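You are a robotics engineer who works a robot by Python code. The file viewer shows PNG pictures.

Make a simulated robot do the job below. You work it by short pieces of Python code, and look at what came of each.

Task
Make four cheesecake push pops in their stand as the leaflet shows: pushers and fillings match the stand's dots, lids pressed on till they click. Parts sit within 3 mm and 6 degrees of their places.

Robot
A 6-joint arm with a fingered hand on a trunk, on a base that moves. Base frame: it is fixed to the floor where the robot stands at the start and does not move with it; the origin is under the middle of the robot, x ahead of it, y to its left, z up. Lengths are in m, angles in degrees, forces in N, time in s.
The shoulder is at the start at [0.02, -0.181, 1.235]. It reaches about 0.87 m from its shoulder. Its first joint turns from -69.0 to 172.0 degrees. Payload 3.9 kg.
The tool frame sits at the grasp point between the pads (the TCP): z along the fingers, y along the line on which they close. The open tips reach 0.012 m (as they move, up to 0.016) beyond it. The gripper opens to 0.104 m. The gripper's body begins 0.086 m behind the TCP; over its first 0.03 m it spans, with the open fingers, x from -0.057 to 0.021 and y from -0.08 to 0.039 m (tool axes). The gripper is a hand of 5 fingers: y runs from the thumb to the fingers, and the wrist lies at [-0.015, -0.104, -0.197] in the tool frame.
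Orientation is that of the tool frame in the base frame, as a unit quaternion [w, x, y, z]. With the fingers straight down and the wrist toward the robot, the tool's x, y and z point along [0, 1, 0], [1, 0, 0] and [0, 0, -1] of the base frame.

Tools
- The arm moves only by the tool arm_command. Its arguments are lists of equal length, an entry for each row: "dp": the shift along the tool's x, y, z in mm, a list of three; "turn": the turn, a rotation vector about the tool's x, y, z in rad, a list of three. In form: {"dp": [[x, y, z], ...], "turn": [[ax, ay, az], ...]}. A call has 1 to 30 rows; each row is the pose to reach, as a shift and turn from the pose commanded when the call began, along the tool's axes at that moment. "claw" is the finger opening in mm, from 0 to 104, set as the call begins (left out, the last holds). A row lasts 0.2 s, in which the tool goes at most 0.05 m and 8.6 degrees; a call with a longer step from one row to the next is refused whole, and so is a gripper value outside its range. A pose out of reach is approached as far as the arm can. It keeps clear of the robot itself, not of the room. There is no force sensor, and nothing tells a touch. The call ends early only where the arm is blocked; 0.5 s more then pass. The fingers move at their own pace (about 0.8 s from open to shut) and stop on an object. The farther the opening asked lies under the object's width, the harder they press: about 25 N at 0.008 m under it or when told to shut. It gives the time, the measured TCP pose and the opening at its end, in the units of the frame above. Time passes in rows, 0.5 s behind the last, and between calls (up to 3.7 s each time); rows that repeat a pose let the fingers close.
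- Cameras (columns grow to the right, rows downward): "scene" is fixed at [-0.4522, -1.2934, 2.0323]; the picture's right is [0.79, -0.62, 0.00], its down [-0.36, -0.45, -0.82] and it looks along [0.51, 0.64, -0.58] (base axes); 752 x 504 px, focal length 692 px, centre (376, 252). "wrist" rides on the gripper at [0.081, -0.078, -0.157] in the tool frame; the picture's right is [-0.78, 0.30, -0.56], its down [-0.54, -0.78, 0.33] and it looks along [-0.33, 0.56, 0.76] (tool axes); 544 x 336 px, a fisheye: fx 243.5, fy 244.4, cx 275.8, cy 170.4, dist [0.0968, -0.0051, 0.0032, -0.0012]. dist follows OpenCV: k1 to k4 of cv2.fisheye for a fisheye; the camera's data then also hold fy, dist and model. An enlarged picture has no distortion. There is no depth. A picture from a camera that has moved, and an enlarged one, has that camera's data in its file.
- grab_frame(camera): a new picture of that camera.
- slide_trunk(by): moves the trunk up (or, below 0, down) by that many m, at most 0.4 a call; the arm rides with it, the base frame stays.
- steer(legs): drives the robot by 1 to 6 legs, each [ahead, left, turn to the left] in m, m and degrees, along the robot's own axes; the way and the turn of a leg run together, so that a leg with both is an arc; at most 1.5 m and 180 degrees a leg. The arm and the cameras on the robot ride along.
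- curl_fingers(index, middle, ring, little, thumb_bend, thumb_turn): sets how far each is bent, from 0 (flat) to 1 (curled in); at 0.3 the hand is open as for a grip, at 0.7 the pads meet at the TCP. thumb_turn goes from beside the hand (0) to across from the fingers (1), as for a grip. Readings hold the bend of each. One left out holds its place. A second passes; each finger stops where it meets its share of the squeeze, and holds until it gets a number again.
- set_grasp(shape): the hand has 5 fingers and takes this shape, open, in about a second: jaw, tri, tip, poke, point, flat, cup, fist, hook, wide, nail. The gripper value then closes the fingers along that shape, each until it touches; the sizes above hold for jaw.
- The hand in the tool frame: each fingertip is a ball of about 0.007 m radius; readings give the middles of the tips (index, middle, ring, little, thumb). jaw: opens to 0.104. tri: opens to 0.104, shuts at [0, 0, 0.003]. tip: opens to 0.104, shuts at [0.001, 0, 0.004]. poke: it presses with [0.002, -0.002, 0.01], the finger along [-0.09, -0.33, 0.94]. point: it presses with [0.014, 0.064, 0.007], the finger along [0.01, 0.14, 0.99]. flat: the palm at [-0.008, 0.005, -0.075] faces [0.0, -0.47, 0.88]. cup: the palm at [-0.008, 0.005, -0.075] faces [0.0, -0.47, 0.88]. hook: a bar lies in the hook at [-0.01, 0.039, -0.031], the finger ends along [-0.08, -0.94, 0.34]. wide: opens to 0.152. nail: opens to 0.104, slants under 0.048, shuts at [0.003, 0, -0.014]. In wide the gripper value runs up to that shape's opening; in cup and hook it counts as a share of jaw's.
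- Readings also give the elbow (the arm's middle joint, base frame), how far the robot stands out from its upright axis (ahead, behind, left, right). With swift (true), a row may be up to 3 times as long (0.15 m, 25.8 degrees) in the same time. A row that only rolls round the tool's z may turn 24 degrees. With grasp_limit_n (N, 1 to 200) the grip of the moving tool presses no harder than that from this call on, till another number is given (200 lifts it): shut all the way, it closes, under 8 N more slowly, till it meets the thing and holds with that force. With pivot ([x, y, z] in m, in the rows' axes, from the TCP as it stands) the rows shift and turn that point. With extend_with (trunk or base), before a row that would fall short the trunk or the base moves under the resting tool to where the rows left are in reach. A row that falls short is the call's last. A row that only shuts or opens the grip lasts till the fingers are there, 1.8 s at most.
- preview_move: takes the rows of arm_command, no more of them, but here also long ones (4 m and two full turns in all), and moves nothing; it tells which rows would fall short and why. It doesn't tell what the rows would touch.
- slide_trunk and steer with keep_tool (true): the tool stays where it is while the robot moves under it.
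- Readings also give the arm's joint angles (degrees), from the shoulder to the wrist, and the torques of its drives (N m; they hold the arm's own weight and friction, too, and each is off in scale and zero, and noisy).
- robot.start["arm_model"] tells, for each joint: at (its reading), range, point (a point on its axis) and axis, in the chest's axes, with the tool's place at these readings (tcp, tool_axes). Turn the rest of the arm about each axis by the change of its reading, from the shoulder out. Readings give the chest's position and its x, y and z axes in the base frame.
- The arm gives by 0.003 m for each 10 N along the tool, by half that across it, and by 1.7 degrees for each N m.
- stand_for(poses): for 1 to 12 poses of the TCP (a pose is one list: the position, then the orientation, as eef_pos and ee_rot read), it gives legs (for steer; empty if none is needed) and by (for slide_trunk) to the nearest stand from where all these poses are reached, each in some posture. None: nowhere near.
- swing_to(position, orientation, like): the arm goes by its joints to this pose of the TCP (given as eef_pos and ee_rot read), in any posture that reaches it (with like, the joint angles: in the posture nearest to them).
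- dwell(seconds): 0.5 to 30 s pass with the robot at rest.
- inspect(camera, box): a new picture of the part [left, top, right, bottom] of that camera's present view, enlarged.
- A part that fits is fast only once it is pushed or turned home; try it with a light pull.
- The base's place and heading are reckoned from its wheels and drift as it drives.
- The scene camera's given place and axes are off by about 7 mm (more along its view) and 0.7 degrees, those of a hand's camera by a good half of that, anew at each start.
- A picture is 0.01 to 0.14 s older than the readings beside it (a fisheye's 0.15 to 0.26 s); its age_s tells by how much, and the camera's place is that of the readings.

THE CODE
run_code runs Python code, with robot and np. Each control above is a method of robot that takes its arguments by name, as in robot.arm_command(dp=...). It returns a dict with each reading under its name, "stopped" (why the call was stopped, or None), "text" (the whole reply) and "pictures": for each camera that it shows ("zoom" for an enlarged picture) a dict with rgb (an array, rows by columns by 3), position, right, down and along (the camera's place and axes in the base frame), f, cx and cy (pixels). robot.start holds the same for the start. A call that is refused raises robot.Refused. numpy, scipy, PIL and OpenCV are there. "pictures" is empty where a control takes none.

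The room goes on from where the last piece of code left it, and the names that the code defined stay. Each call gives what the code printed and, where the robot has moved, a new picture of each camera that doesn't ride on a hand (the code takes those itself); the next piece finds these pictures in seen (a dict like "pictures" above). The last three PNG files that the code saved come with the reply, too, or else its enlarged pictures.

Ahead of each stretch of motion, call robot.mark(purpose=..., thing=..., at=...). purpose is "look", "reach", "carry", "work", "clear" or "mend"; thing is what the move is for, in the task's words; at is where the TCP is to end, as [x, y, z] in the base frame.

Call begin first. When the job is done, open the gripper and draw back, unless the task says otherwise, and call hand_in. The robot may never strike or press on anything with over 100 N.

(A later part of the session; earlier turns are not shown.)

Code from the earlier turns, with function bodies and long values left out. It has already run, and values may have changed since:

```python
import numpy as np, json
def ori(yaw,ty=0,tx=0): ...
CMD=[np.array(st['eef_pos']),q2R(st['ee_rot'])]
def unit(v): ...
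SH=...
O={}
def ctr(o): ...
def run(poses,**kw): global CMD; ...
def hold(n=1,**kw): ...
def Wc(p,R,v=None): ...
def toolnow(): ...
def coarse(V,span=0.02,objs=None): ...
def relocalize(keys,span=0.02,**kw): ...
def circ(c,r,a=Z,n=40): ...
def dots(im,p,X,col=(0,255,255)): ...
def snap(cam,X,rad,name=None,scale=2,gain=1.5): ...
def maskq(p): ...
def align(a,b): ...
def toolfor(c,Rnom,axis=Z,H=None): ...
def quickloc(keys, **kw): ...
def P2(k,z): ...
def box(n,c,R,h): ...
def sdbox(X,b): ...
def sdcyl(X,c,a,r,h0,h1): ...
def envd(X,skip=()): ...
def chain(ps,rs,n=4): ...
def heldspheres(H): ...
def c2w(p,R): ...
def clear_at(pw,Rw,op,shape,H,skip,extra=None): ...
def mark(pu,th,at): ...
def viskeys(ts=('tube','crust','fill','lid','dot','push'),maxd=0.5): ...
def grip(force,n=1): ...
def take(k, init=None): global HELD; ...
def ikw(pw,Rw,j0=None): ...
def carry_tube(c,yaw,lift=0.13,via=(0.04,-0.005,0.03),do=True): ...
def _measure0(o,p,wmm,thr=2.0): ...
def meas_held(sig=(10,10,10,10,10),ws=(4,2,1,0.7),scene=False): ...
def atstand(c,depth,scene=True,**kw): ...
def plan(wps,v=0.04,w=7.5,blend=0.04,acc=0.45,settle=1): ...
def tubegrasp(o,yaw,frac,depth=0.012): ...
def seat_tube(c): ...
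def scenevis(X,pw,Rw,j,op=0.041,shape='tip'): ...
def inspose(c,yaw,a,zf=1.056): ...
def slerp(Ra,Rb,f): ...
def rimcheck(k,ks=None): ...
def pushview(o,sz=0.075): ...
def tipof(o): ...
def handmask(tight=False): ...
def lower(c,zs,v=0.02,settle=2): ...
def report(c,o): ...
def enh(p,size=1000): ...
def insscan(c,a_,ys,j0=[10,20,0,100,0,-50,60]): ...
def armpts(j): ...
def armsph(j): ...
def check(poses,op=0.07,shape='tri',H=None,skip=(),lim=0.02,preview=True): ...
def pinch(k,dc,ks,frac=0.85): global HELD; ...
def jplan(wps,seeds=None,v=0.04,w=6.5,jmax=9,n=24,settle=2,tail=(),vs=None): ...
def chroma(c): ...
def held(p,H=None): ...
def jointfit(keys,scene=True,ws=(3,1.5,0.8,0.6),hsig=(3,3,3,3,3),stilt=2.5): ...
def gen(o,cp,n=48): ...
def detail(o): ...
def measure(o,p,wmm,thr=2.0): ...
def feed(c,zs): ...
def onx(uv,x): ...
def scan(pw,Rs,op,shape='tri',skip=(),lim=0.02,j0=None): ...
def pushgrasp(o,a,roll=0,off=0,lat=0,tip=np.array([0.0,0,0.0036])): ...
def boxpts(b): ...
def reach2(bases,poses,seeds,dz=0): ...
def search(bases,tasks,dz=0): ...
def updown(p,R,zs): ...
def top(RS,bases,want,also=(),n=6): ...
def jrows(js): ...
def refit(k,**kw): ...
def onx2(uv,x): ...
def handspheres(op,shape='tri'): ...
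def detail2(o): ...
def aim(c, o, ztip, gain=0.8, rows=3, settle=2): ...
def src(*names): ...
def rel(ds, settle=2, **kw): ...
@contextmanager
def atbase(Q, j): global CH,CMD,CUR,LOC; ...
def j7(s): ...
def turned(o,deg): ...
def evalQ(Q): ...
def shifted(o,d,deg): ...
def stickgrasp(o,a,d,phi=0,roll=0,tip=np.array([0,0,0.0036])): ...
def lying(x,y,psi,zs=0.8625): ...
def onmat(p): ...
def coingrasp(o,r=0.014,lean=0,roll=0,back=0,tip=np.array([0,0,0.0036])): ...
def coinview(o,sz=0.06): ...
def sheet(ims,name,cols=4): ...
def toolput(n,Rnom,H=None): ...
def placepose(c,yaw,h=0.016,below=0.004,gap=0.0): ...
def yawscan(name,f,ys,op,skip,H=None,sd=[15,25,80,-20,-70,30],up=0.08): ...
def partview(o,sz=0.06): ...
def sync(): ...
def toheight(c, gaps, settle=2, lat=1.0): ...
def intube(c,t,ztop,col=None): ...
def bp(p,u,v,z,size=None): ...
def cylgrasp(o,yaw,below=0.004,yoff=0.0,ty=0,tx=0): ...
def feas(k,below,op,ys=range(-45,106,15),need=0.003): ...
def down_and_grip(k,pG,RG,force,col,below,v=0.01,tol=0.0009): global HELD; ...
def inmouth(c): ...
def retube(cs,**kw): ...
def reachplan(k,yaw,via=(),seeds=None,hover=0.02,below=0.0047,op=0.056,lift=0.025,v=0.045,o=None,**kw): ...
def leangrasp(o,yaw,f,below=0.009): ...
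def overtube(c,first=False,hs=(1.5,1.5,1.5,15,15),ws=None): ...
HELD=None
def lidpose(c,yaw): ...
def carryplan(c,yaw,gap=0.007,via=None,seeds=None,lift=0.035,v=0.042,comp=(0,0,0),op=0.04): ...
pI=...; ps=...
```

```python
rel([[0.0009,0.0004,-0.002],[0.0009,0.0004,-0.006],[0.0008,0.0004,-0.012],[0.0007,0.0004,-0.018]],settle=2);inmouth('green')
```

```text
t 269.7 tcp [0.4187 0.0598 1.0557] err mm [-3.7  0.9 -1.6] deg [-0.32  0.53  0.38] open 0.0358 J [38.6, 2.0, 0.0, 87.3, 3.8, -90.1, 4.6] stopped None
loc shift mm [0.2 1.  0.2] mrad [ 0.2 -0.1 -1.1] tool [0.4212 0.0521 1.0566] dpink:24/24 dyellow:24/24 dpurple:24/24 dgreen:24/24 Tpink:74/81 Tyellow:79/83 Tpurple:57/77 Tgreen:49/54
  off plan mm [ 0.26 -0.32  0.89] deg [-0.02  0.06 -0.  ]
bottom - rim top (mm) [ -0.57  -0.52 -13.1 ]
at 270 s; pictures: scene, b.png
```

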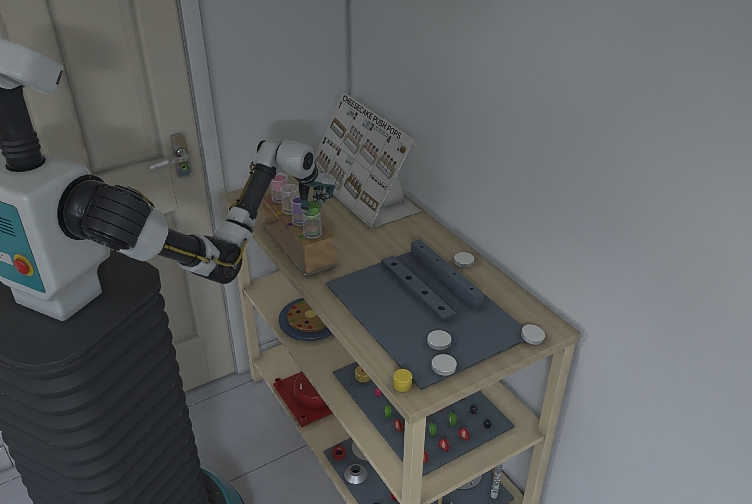

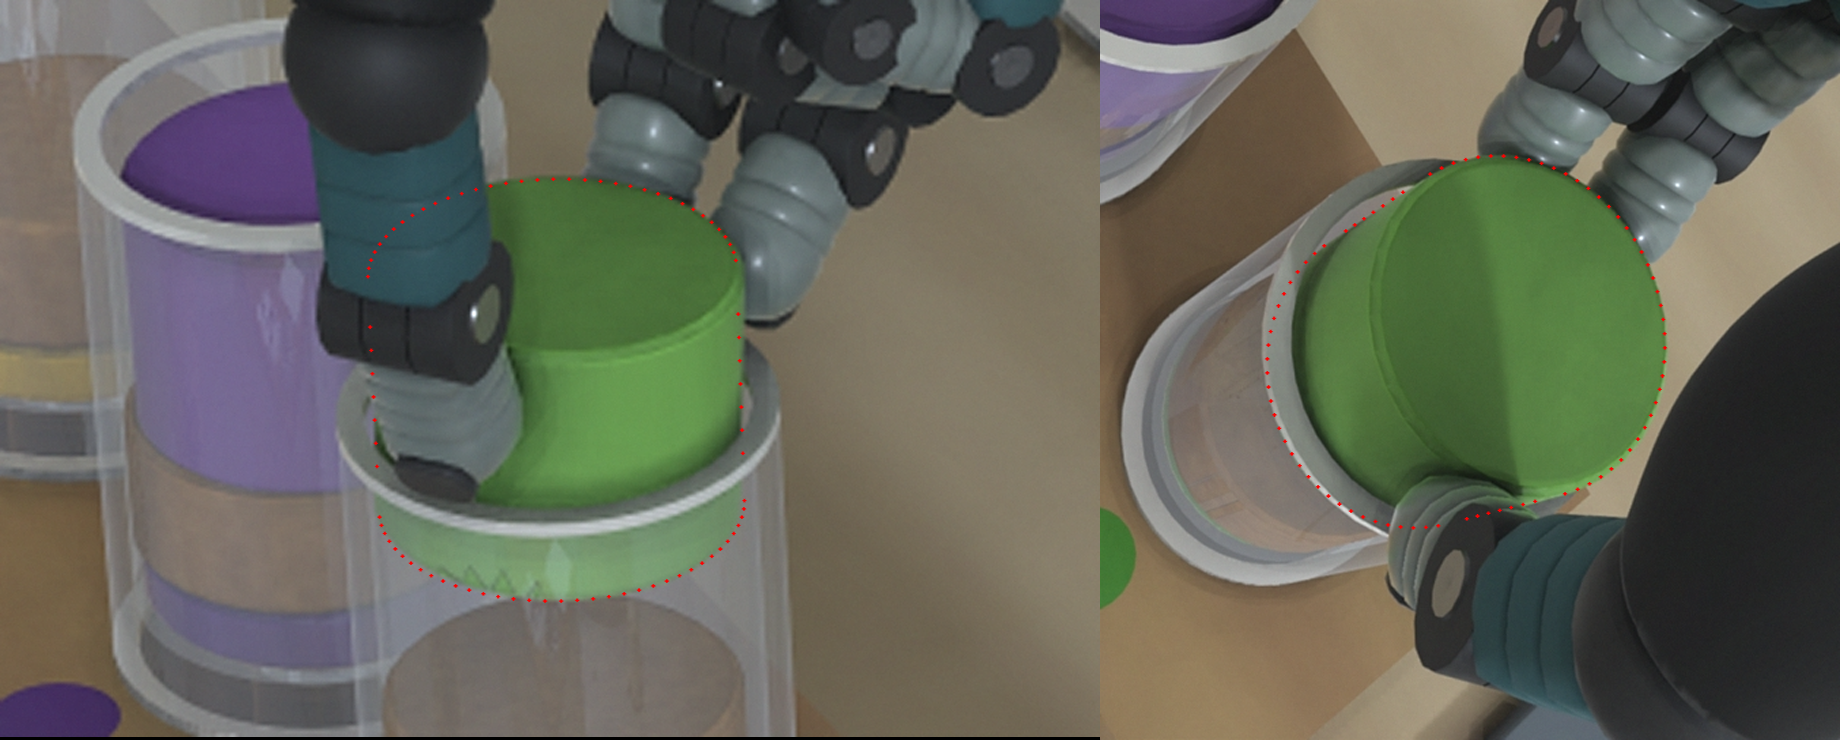

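```python
mark('clear','green filling',toolnow()[0])
hold(2,claw=54);HELD=None
o=intube('green','fill',1.034,'green');LOCS=dict(LOC)
for y in(-75,-68,-60,45,52,60,68,75):
    p,R=cylgrasp(O['fy'],y,0.007)
    s=[0,60,70,100,-60,-60] if y>0 else [-10,50,90,10,-70,100]
    scan(None,{'fy %d'%y:(p,R),'    up':(p+[0,0,0.06],R)},0.054,'tri',('fy',),0.012,j7(s))
yawscan('yellow',lambda y:placepose('yellow',y,0.031,0.007),[15,30,45,60],0.056,('Tyellow',),up=0.03)
```

```text
t 271.4 tcp [0.4184 0.0591 1.054 ] err mm [-4.   0.2 -3.3] deg [-0.32  0.53  0.38] open 0.0538 J [38.6, 2.0, 0.0, 87.2, 3.8, -89.9, 4.6] stopped None
loc shift mm [-0.4 -0.1  1. ] mrad [-0.8  0.4 -0.8] tool [0.4209 0.0523 1.056 ] dpink:24/24 dyellow:24/24 dpurple:24/24 dgreen:24/24 Tpink:75/79 Tyellow:81/84 Tpurple:64/78 Tgreen:69/73
  off plan mm [-0.23  0.27 -0.59] deg [ 0.05 -0.1  -0.06]
fill [0.4205 0.0566 1.0345] axis [-0.009 -0.     1.   ] inl ['52/62 0.13', '51/62 0.14'] {}
top z 1.0345 off axis [1.1 0.4] tilt [-0.5 -0. ]
fy -75 [-11  53  85  17 -81 104] 0 {'mat': '9 index'}
    up [-24  72  96  34 -81 117] 0 {}
fy -68 [-16  56  87  19 -76 102] 0 {'mat': '8 index'}
    up [-35  81  98  38 -71 120] 4 {}
fy -60 [-22  60  89  20 -69 100] 0 {'mat': '8 index'}
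    up [-36  81  97  35 -67 115] 13 {}
fy 45 [-18  74  61 124 -48 -73] 0 {'mat': '8 middle'}
    up [-42  94  62 164 -43 -87] 4 {}
fy 52 [-10  70  56 118 -57 -79] 0 {'mat': '8 middle'}
    up [-32  88  62 149 -49 -85] 0 {}
fy 60 [  1  66  49 110 -68 -87] 0 {'mat': '9 middle'}
    up [-17  80  59 131 -61 -85] 0 {}
fy 68 [ 13  62  38 100 -79 -96] 0 {'mat': '11 middle'}
    up [ -4  74  54 118 -73 -89] 0 {}
fy 75 [  31   58   22   85  -87 -109] 2 {}
    up [  7  70  48 108 -83 -94] 0 {}
yellow 15 m8 [53, -15, 58, -21, -75, 18] {} vis [12.]
yellow 30 m10 [53, -12, 60, -9, -76, 2] {} vis [6.]
yellow 45 m14 [54, -9, 60, 3, -78, -14] {} vis [-1.]
yellow 60 m17 [58, -6, 55, 15, -80, -29] {} vis [-8.]
at 271 s; pictures: scene, b.png
```

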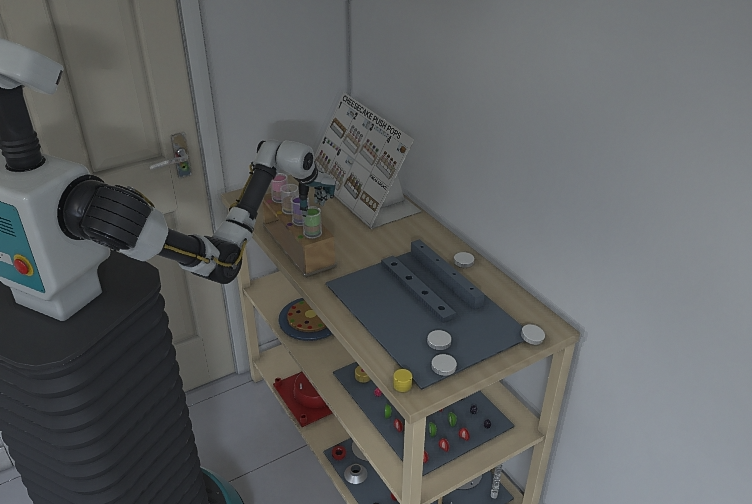

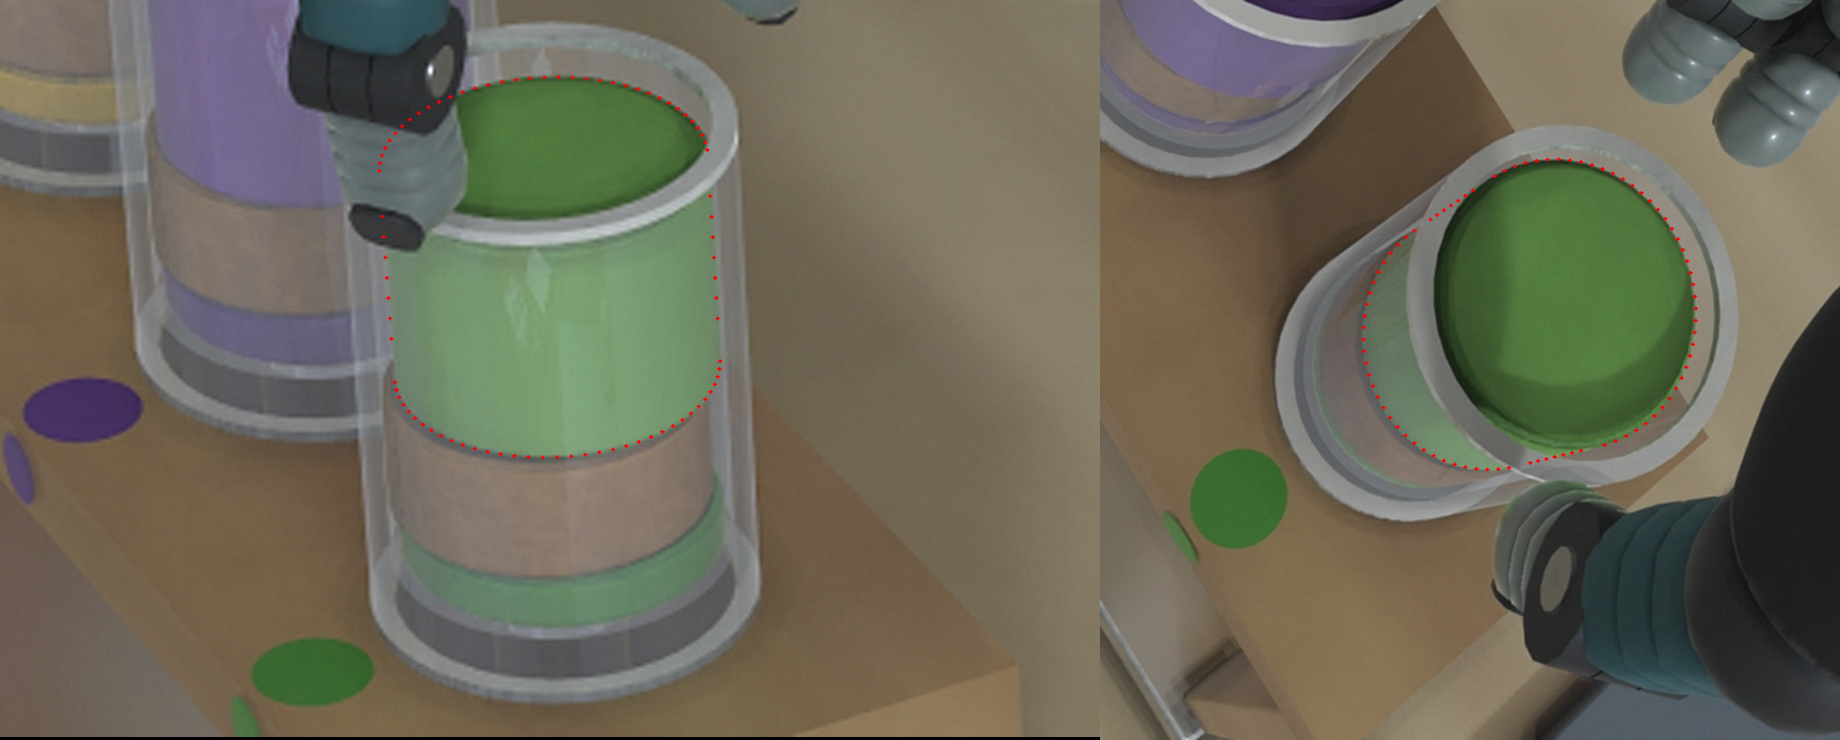

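```python
ps,pG,RG=reachplan('fy',65,via=[([0.445,-0.12,1.05],0.8),([0.39,-0.33,0.975],1.0)],seeds=[None,j7([15,50,80,70,-75,-40]),j7([0,70,65,105,-65,-75]),j7([-5,72,54,118,-70,-88])],op=0.054,below=0.007,hover=0.022)
print(np.round([c2w(*q)[0] for q in ps[::2]],3))
```

```text
rows 20 ik err 0.0 margin 23 max step [7. 6. 4. 9. 3. 7.] end [  2.  68.  49. 111. -73. -89.]
  near: {'fy': '13mm thumb r17', 'Tgreen': '14mm middle r0'}
   every row is in reach
[[ 0.421  0.052  1.074]
 [ 0.435  0.003  1.064]
 [ 0.444 -0.058  1.053]
 [ 0.445 -0.126  1.049]
 [ 0.432 -0.208  1.021]
 [ 0.408 -0.288  0.989]
 [ 0.371 -0.366  0.966]
 [ 0.324 -0.435  0.951]
 [ 0.307 -0.456  0.922]
 [ 0.307 -0.456  0.912]]
at 271 s; pictures: scene
```

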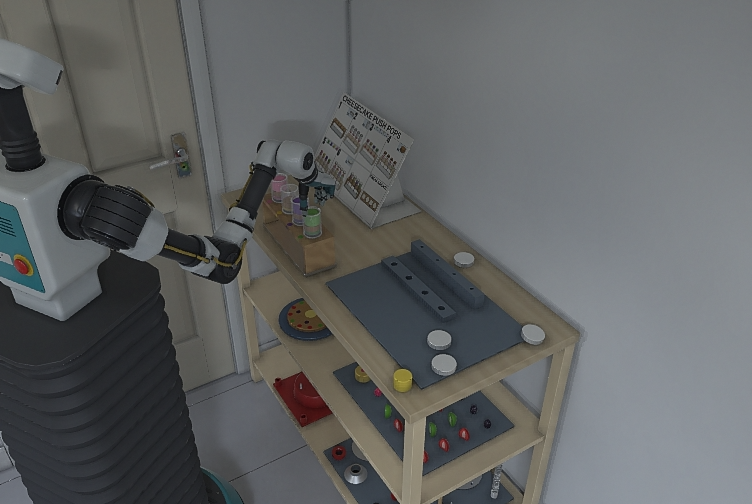

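```python
mark('reach','yellow filling',pG)
run(ps)
ks=viskeys(maxd=0.35);print(ks);V=relocalize(ks,span=0.01)
hv=toolnow()[0]-pG-[0,0,0.022];print('hover off',np.round(hv*1e3,1));partview(O['fy'])
```

```text
t 276.3 tcp [ 0.3183 -0.4506  0.9148] err mm [1.  0.4 1.5] deg [-0.34  0.42  0.64] open 0.0538 J [2.5, 68.5, 0.0, 50.0, 109.4, -73.5, -87.9] stopped None
['fy']
coarse [-0.001 -0.003  0.   ]
loc shift mm [ 2.   2.7 -0.7] mrad [-0.1  0.2  0.1] tool [ 0.3113 -0.4562  0.9157] fy:62/62
hover off [ 3.9 -0.4  3.7]
tips rel. top centre (tool x, y, down) [[4.7, 35.0, -19.1], [-12.8, 35.2, -18.3], [-3.3, -33.8, -19.0]]
at 276 s; pictures: scene, b.png
```

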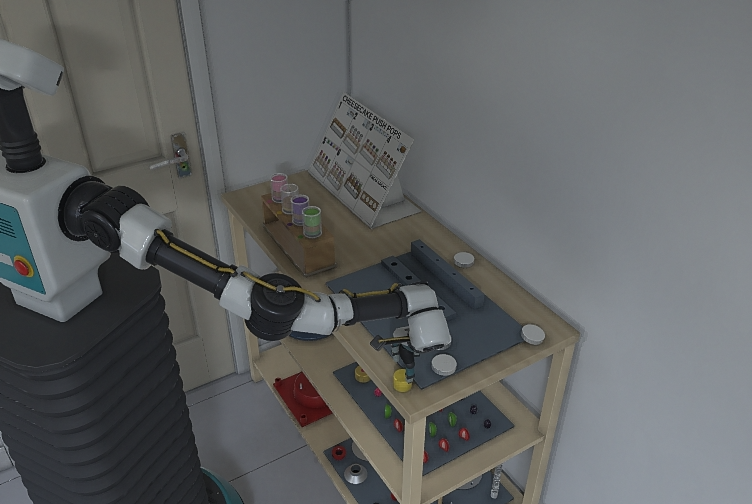

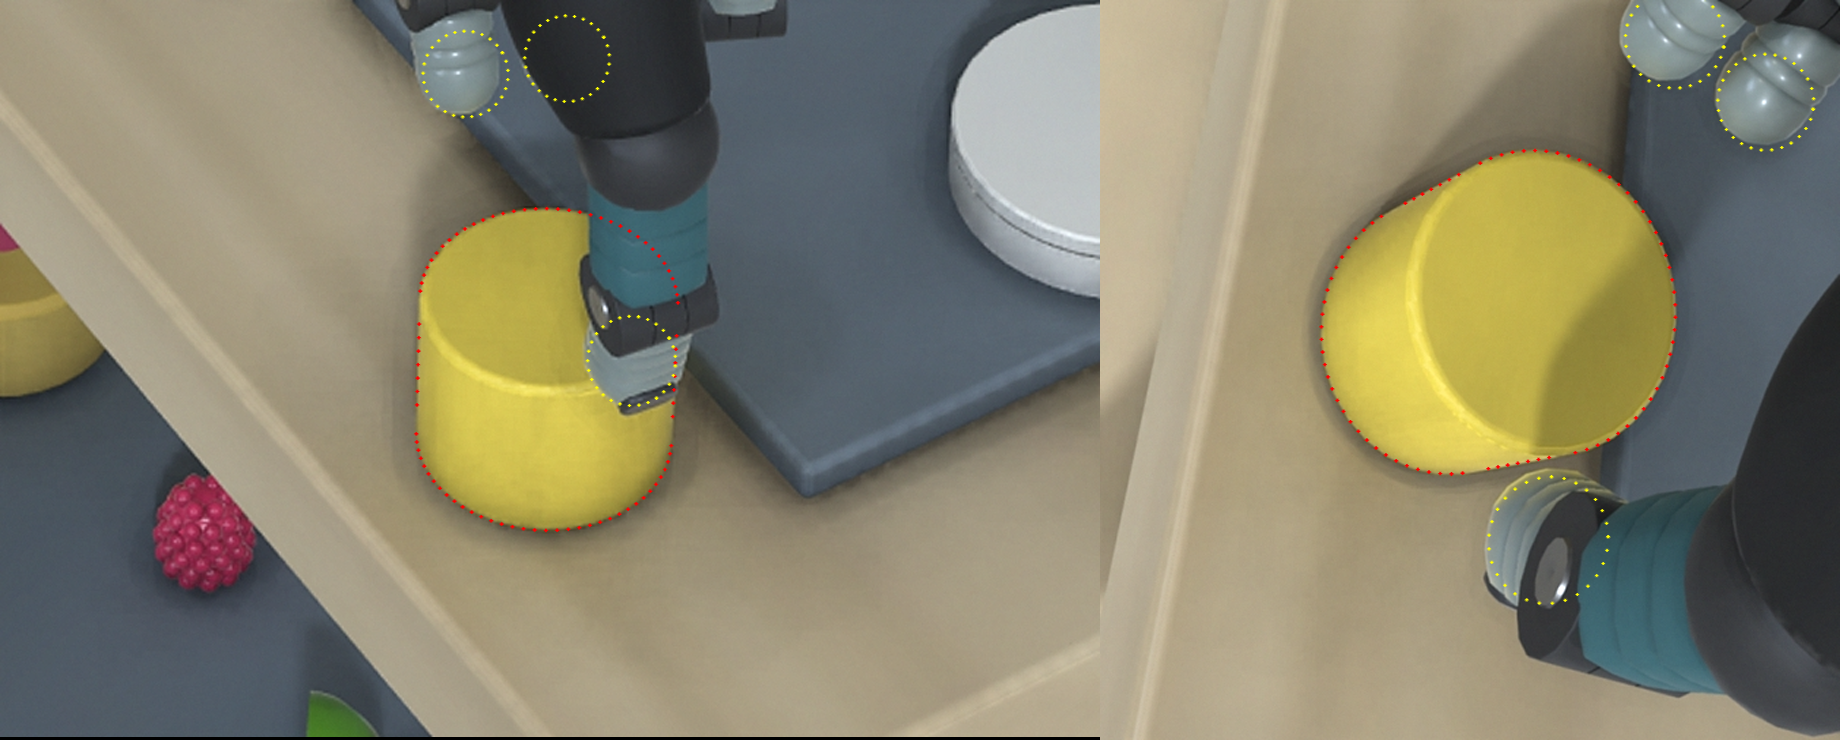

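```python
def down_and_grip(k,pG,RG,force,col,below,v=0.01,tol=0.0009,hs=(3,3,2,20,20)):
    global HELD
    ps=plan([Wc(pG,RG)],v=v,settle=2);run(ps)
    ks=list(dict.fromkeys([k]+viskeys(ts=('crust','fill','lid','dot'),maxd=0.35)));quickloc(ks)
    t,R=toolnow();d=pG-t;print('left to go mm',np.round(d*1e3,1))
    if np.linalg.norm(d)>0.0035: partview(O[k]);print('NOT GRIPPED');return None
    dz=d[2] if abs(d[2])>tol*0.6 else 0;dx=R[:,0]*(d@R[:,0]);dx=dx*0.7 if np.linalg.norm(dx)>0.0008 else dx*0
    rel([[dx[0],dx[1],dz]],settle=1,claw=0,grasp_limit_n=force)
    t,R=toolnow();o=O.pop(k);HELD=dict(t=o['t'],c=R.T@(o['c']-t),a=R.T@o['a'],k=k,col=col)
    sync();o,ph=meas_held(scene=True,sig=hs,ws=(3,1.5,0.8));partview(o);return o
o=down_and_grip('fy',pG,RG,6,'yellow',0.007,v=0.011)
```

```text
t 278.1 tcp [ 0.3122 -0.4508  0.8887] err mm [-1.2 -0.1  1.1] deg [-0.37  0.2   0.47] open 0.0538 J [5.2, 64.9, 0.0, 46.0, 106.0, -73.4, -90.8] stopped None
loc shift mm [-1.3 -1.4 -0.1] mrad [-0.1  0.3 -0.1] tool [ 0.3068 -0.4556  0.889 ] fy:48/48
  off plan mm [-0.66  0.24 -1.01] deg [ 0.12 -0.16 -0.12]
left to go mm [ 0.7 -0.2  1. ]
t 279.0 tcp [ 0.3121 -0.4505  0.8887] err mm [-1.3  0.2  0.1] deg [-0.23  0.29  0.47] open 0.0378 J [5.2, 64.9, 0.0, 46.0, 106.0, -73.5, -90.9] stopped None
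held [ 0.3075 -0.4557  0.8927] axis [-0.022 -0.023  1.   ] inl ['31/62 0.10', '46/62 0.05'] {}
held in tool [-0.65  0.18 -2.71] [ 0.0084 -0.0237 -0.9997]
tips rel. top centre (tool x, y, down) [[9.8, 24.7, 6.9], [-8.7, 23.9, 7.1], [0.3, -28.5, 6.0]]
at 279 s; pictures: scene, b.png
```

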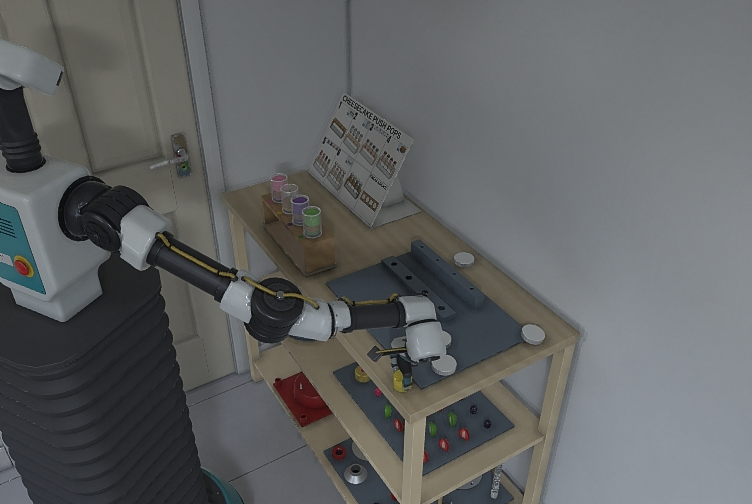

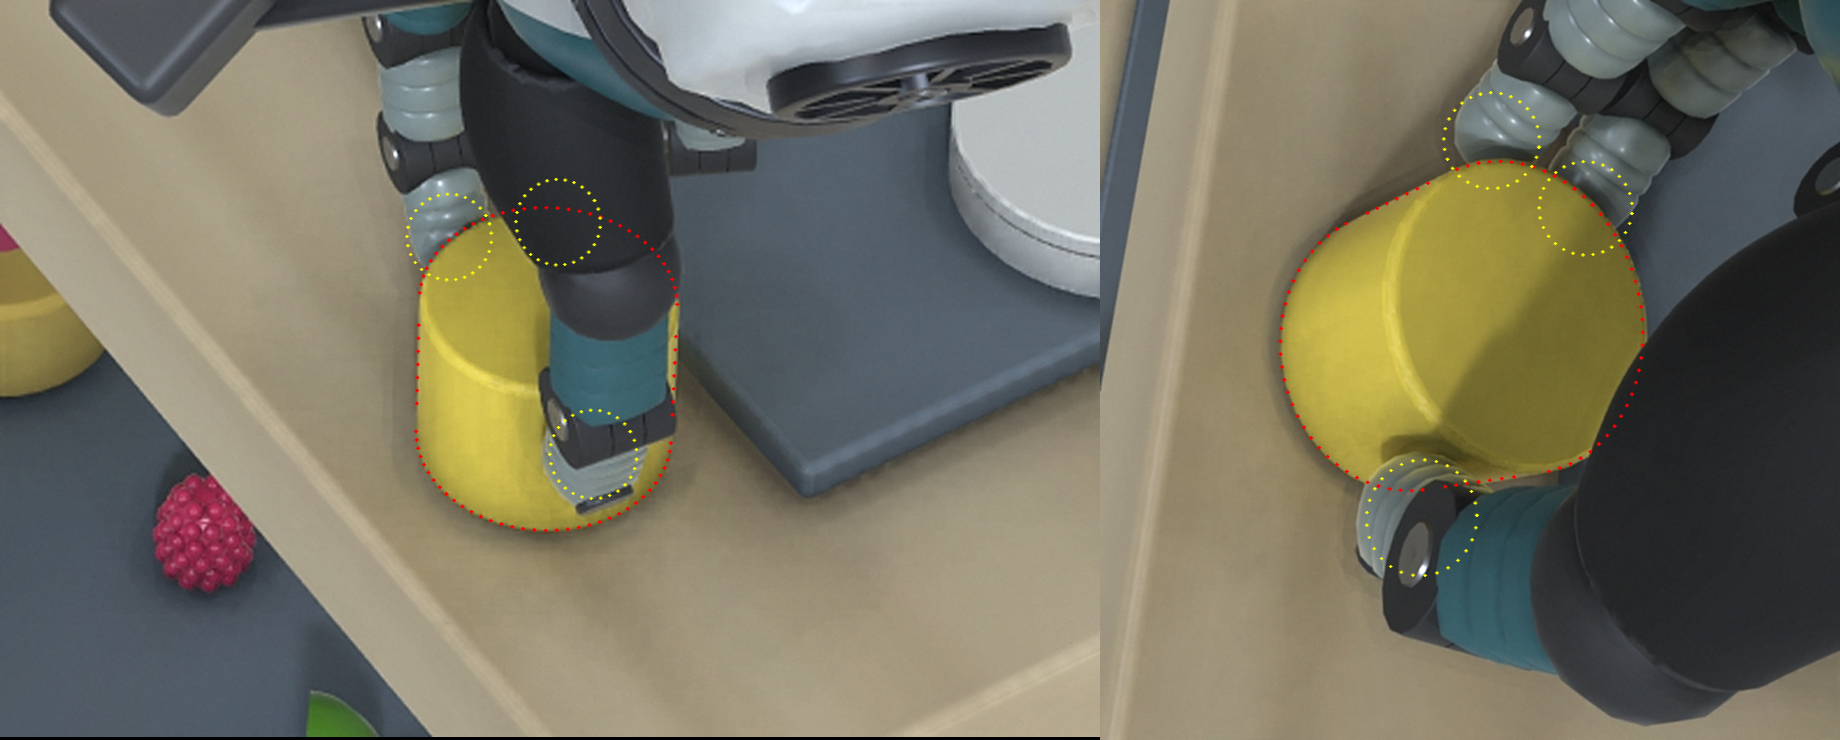

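```python
HELD['c']=HELD['c']+[0,0,0.0008];HELD['a']=unit([0.005,-0.015,-1])
t0,R0_=toolnow();h=SH['fill']['h'];tc_=O['Tyellow']['c']
pI,RI=toolfor(tc_+[0,0,0.001+h+0.006]+np.array([0.002,0,0.002]),ori(33))
wps=[Wc(t0+[0,0,0.04],R0_,0.02),Wc([0.39,-0.33,0.985],ori(65)),Wc([0.45,-0.12,1.07],ori(56)),Wc([0.455,0.07,1.11],ori(42)),Wc(pI+[0,0,0.022],RI)]
ps=jplan(wps,[j7([-3,71,53,116,-70,-88]),j7([0,70,65,105,-65,-75]),j7([15,50,80,70,-75,-40]),j7([40,10,80,20,-85,-10]),None],v=0.045,w=7.5,tail=[Wc(pI,RI,0.013)]);b=check(ps,0.04,'tri',H=HELD,lim=0.03,skip=('table',))
```

```text
rows 25 ik err 0.0 margin 11 max step [7. 7. 6. 9. 4. 7.] end [ 55. -12.  59.  -7. -78.  -1.]
  near: {'mat': '6mm held r0', 'Tpink': '28mm held r22', 'Tyellow': '8mm held r22', 'Tpurple': '26mm held r22'}
   every row is in reach
at 279 s; pictures: scene
```

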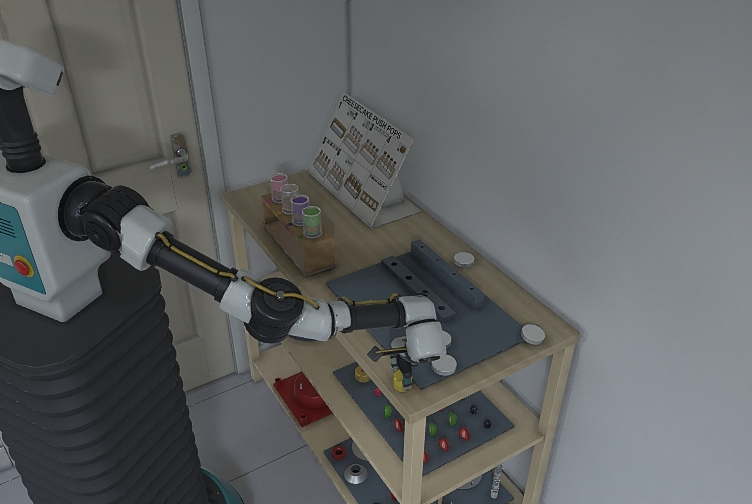

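```python
mark('carry','yellow filling',pI-[0,0,0.02])
run([tuple(CMD)]+ps);o,d=overtube('yellow',True,hs=(2,2,2,20,20),ws=(3,2,1.2,0.9))
```

```text
t 285.2 tcp [0.434  0.2041 1.0719] err mm [-4.5 -0.2 -4.8] deg [-0.25  0.43  0.54] open 0.036 J [53.8, -11.9, 0.0, 60.1, -6.5, -78.2, -1.7] stopped None
coarse [-0.001  0.002  0.   ]
loc shift mm [ 0.8 -0.6  0.5] mrad [-0.9  0.   1. ] tool [0.4391 0.197  1.0731] dpink:24/24 dyellow:24/24 dpurple:24/24 Tpink:70/85 Tyellow:52/58 Tpurple:63/69
  off plan mm [ 0.03 -0.02 -0.08] deg [ 0.    0.   -0.02]
joint: tool [0.4392 0.197  1.073 ] dpink:24/24(0.04) dyellow:24/24(0.09) dpurple:24/24(0.26) Tpink:76/85(0.07) Tyellow:49/54(0.16) Tpurple:62/71(0.16) held:23/30(0.27) held:49/49(0.07)
  held in tool [-0.73 -0.02 -3.67] [-0.0399 -0.0039 -0.9992] world axis [ 0.035  -0.0302  0.9989]
bottom - rim top (mm) [-2.66  0.46  4.74] tilt deg [ 2.  -1.7]
at 285 s; pictures: scene, b.png
```

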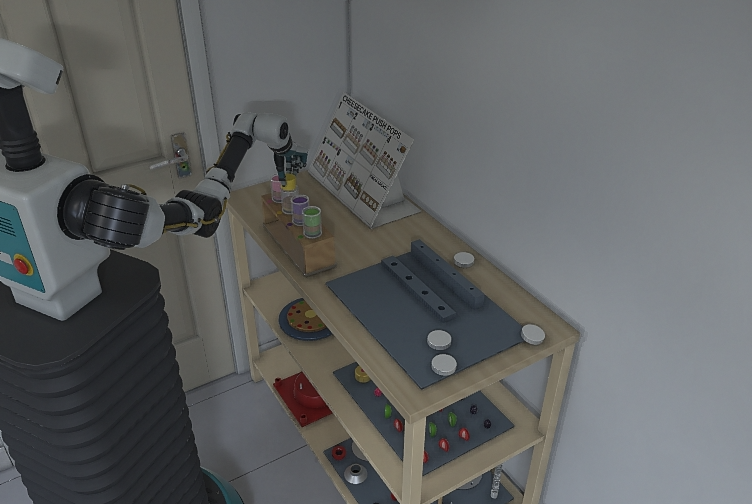

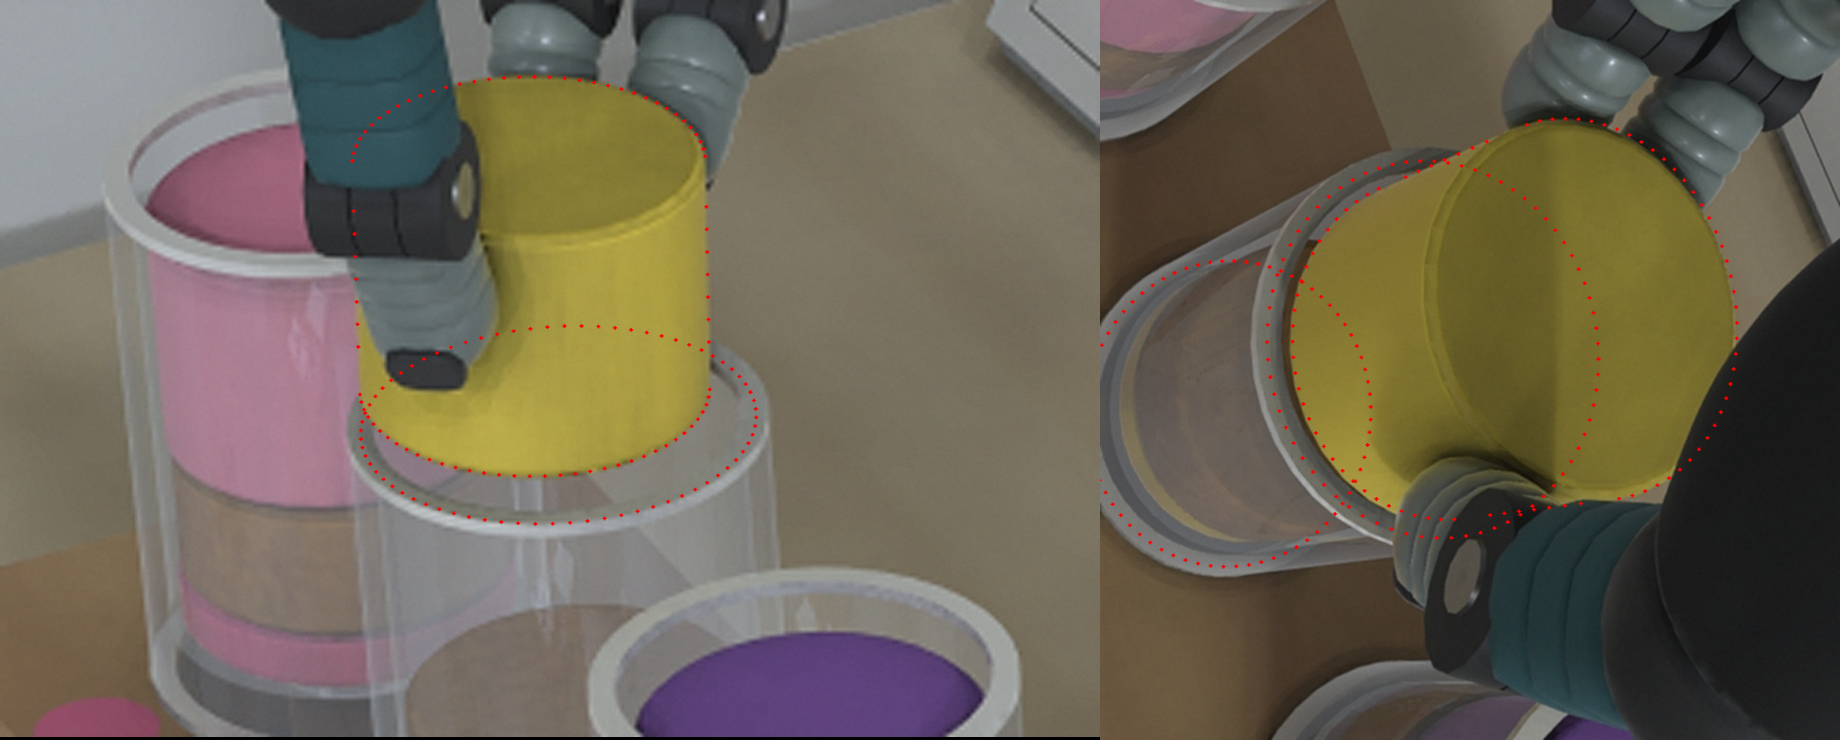

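```python
retube(['purple','pink'])
toheight('yellow',[0.0035,0.002],lat=0.75)
o,d=overtube('yellow',hs=(1,1,1,8,8),ws=(2,1.2,0.9))
```

```text
Tpurple moved [ 0.17 -0.31 -0.06] off hole [0.3 0.3]
Tpink moved [ 0.05 -0.07 -0.04] off hole [-0.6 -0.4]
t 286.4 tcp [0.4346 0.2056 1.0703] err mm [-4.9  0.8 -3.7] deg [-0.03  0.66  0.5 ] open 0.0367 J [53.3, -12.8, 0.0, 60.0, -9.2, -76.8, -2.2] stopped None
  off plan mm [ 0.13 -1.    1.19] deg [0.26 0.08 0.05]
joint: tool [0.4403 0.1965 1.0715] dpink:24/24(0.04) dyellow:24/24(0.04) dpurple:24/24(0.16) Tpink:74/85(0.05) Tyellow:54/60(0.08) Tpurple:67/73(0.06) held:29/29(0.11) held:49/49(0.07)
  held in tool [-0.64 -0.47 -4.04] [-0.0374  0.0045 -0.9993] world axis [0.0067 0.0024 1.    ]
bottom - rim top (mm) [-1.21 -1.1   3.59] tilt deg [0.4 0.1]
at 286 s; pictures: scene, b.png
```

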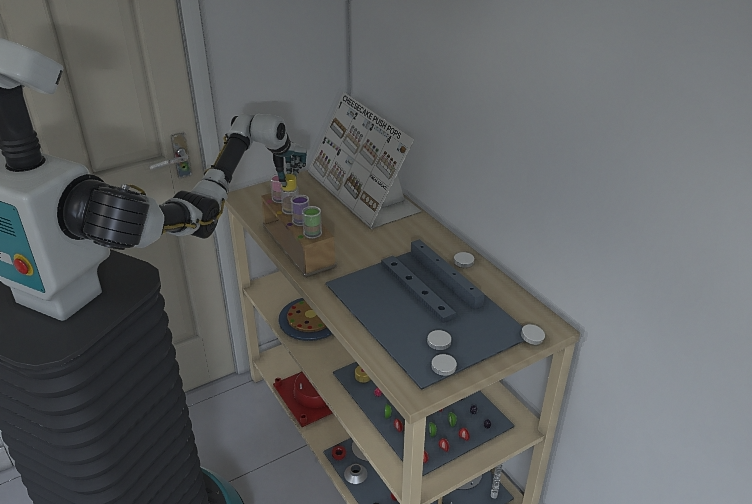

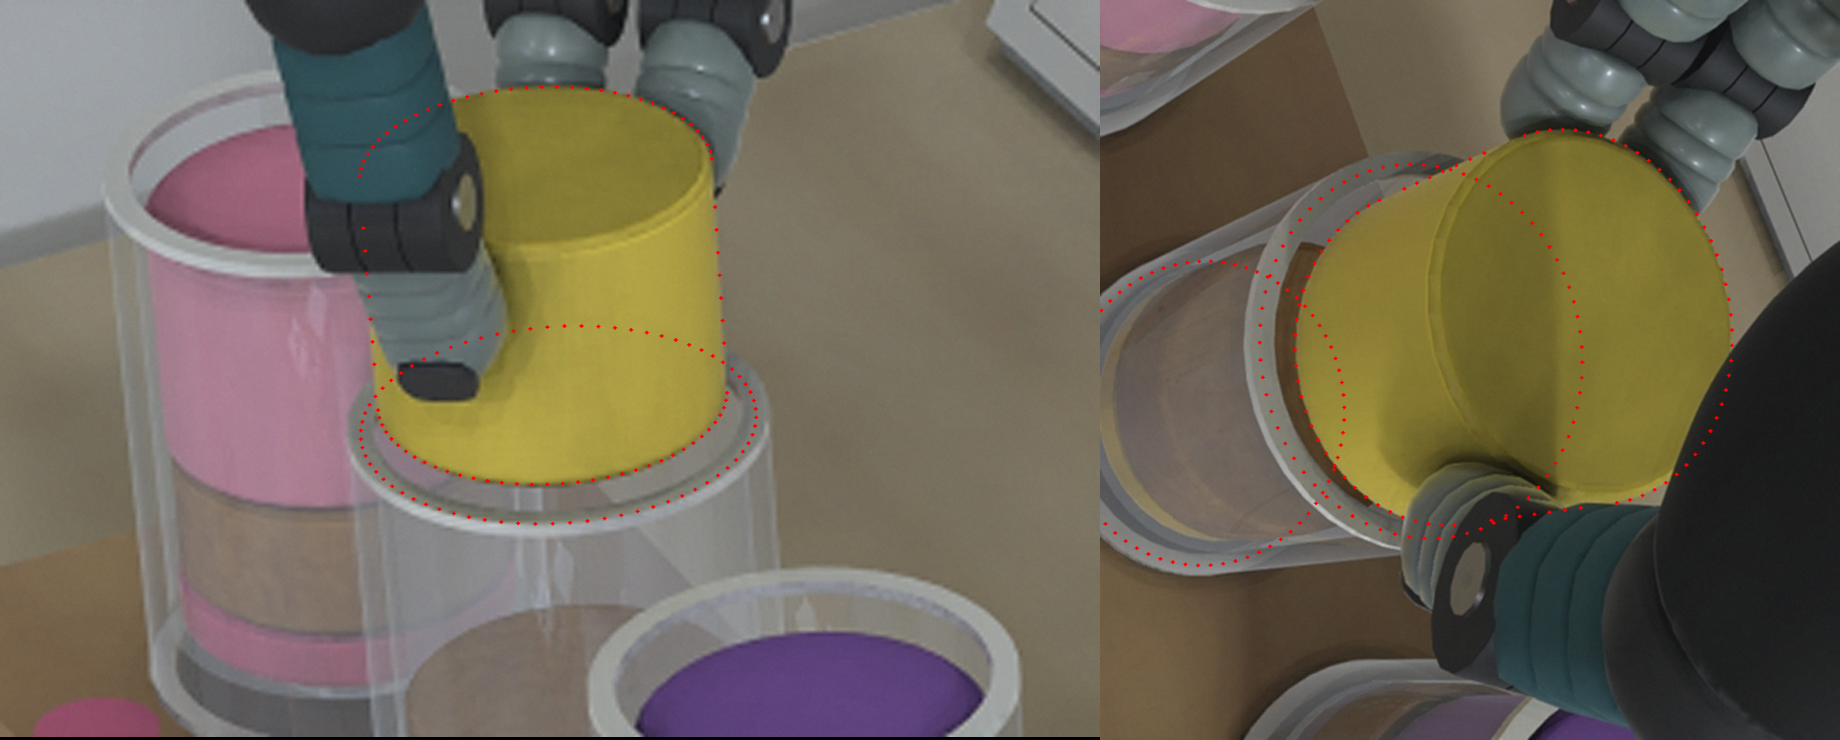

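```python
rel([[0.0009,0.001,-0.0015],[0.0009,0.001,-0.0055],[0.0009,0.001,-0.011],[0.0009,0.001,-0.017]],settle=2);inmouth('yellow')
```

```text
t 287.7 tcp [0.4352 0.2067 1.053 ] err mm [-5.2  0.9 -4. ] deg [-0.03  0.66  0.5 ] open 0.0367 J [52.2, -12.7, 0.0, 58.7, -9.4, -74.5, -2.1] stopped None
loc shift mm [0.5 1.5 0.9] mrad [0.2 0.3 0.3] tool [0.4404 0.1984 1.0544] dpink:24/24 dyellow:24/24 dpurple:24/24 Tpink:79/86 Tyellow:45/53 Tpurple:67/72
  off plan mm [-0.82  0.93 -0.09] deg [0.01 0.08 0.02]
bottom - rim top (mm) [ -1.17   0.84 -13.51]
at 288 s; pictures: scene, b.png
```

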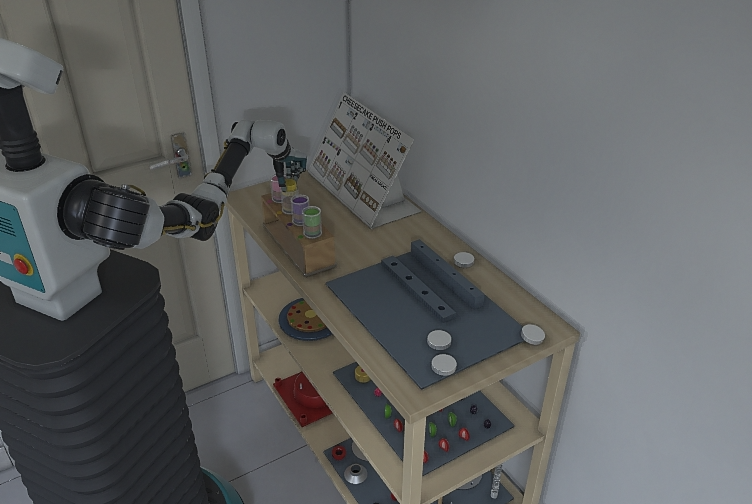

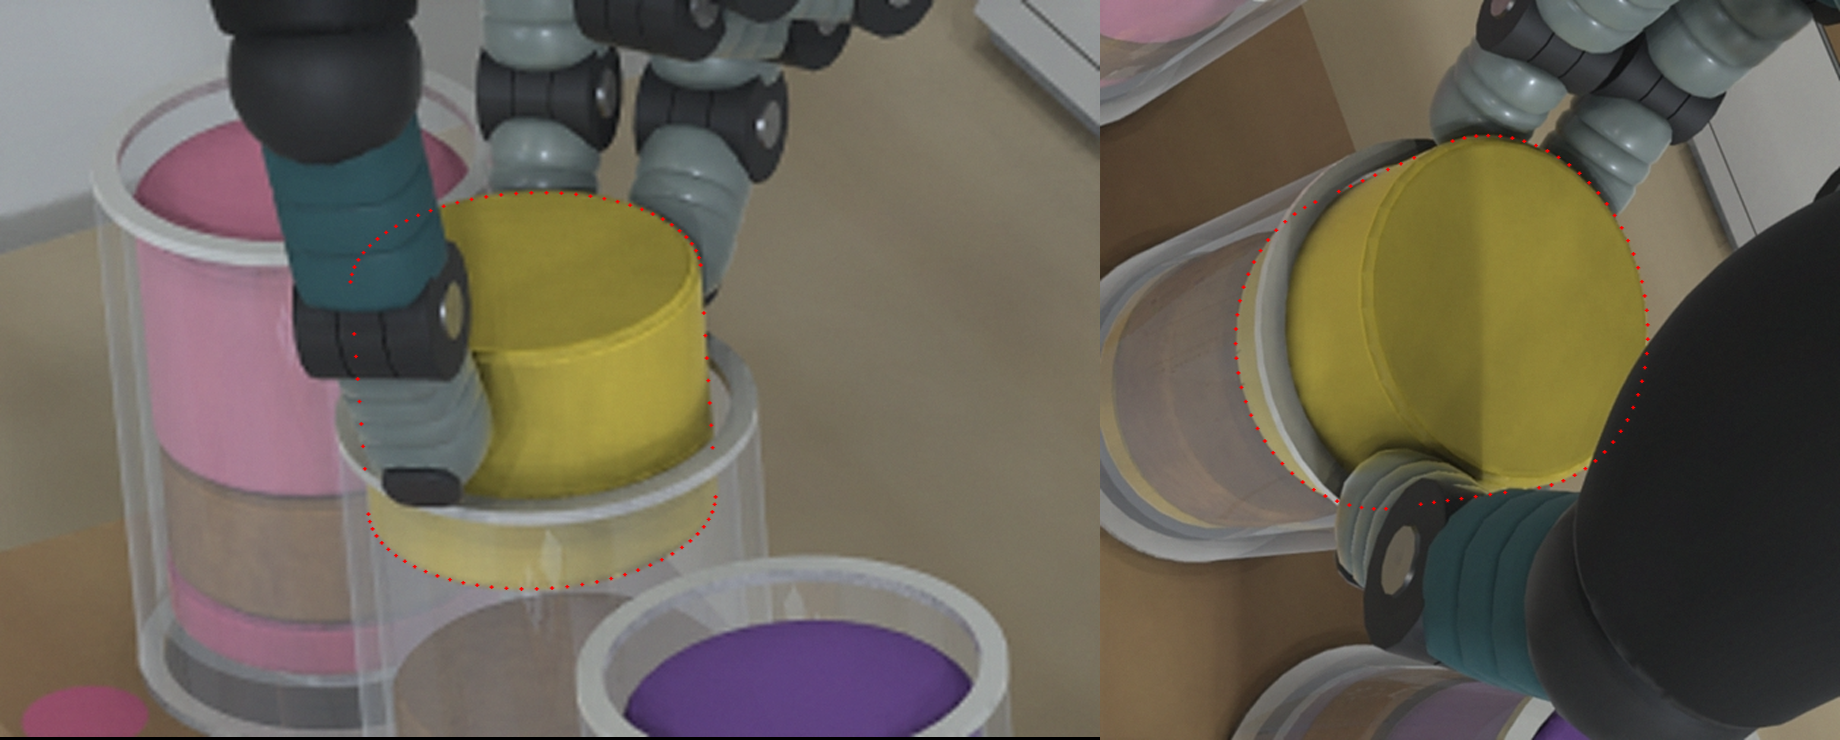

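```python
mark('clear','yellow filling',toolnow()[0])
hold(2,claw=54);HELD=None
o=intube('yellow','fill',1.034,'yellow');retube(['pink','yellow','purple','green']);LOCS=dict(LOC)
ims=[enh(snap('scene',ctr(O[k]),0.038),900) for k in('lA','lB','lC','lD')];sheet(ims,'a.png',2)
```

```text
t 289.3 tcp [0.4352 0.2068 1.0533] err mm [-5.2  1.  -3.7] deg [0.01 0.5  0.5 ] open 0.0538 J [52.2, -12.7, 0.0, 58.7, -9.4, -74.5, -2.1] stopped None
loc shift mm [ 0. -0.  1.] mrad [-0.1 -0.4 -0.2] tool [0.4404 0.1985 1.055 ] dpink:24/24 dyellow:24/24 dpurple:24/24 Tpink:77/84 Tyellow:71/76 Tpurple:60/63
  off plan mm [0.02 0.09 0.59] deg [-0.01 -0.05 -0.01]
fill [0.4407 0.1977 1.0345] axis [-0.003 -0.004  1.   ] inl ['41/62 0.11', '51/62 0.08'] {}
top z 1.0345 off axis [-0.4  0.9] tilt [-0.2 -0.2]
Tpink moved [ 0.01 -0.02  0.02] off hole [-0.6 -0.4]
Tyellow moved [ 0.02  0.   -0.02] off hole [ 0.2 -1.5]
Tpurple moved [ 0.02 -0.1   0.06] off hole [0.3 0.2]
Tgreen moved [0.3  0.06 0.05] off hole [1.1 0.2]
at 289 s; pictures: scene, b.png, a.png
```

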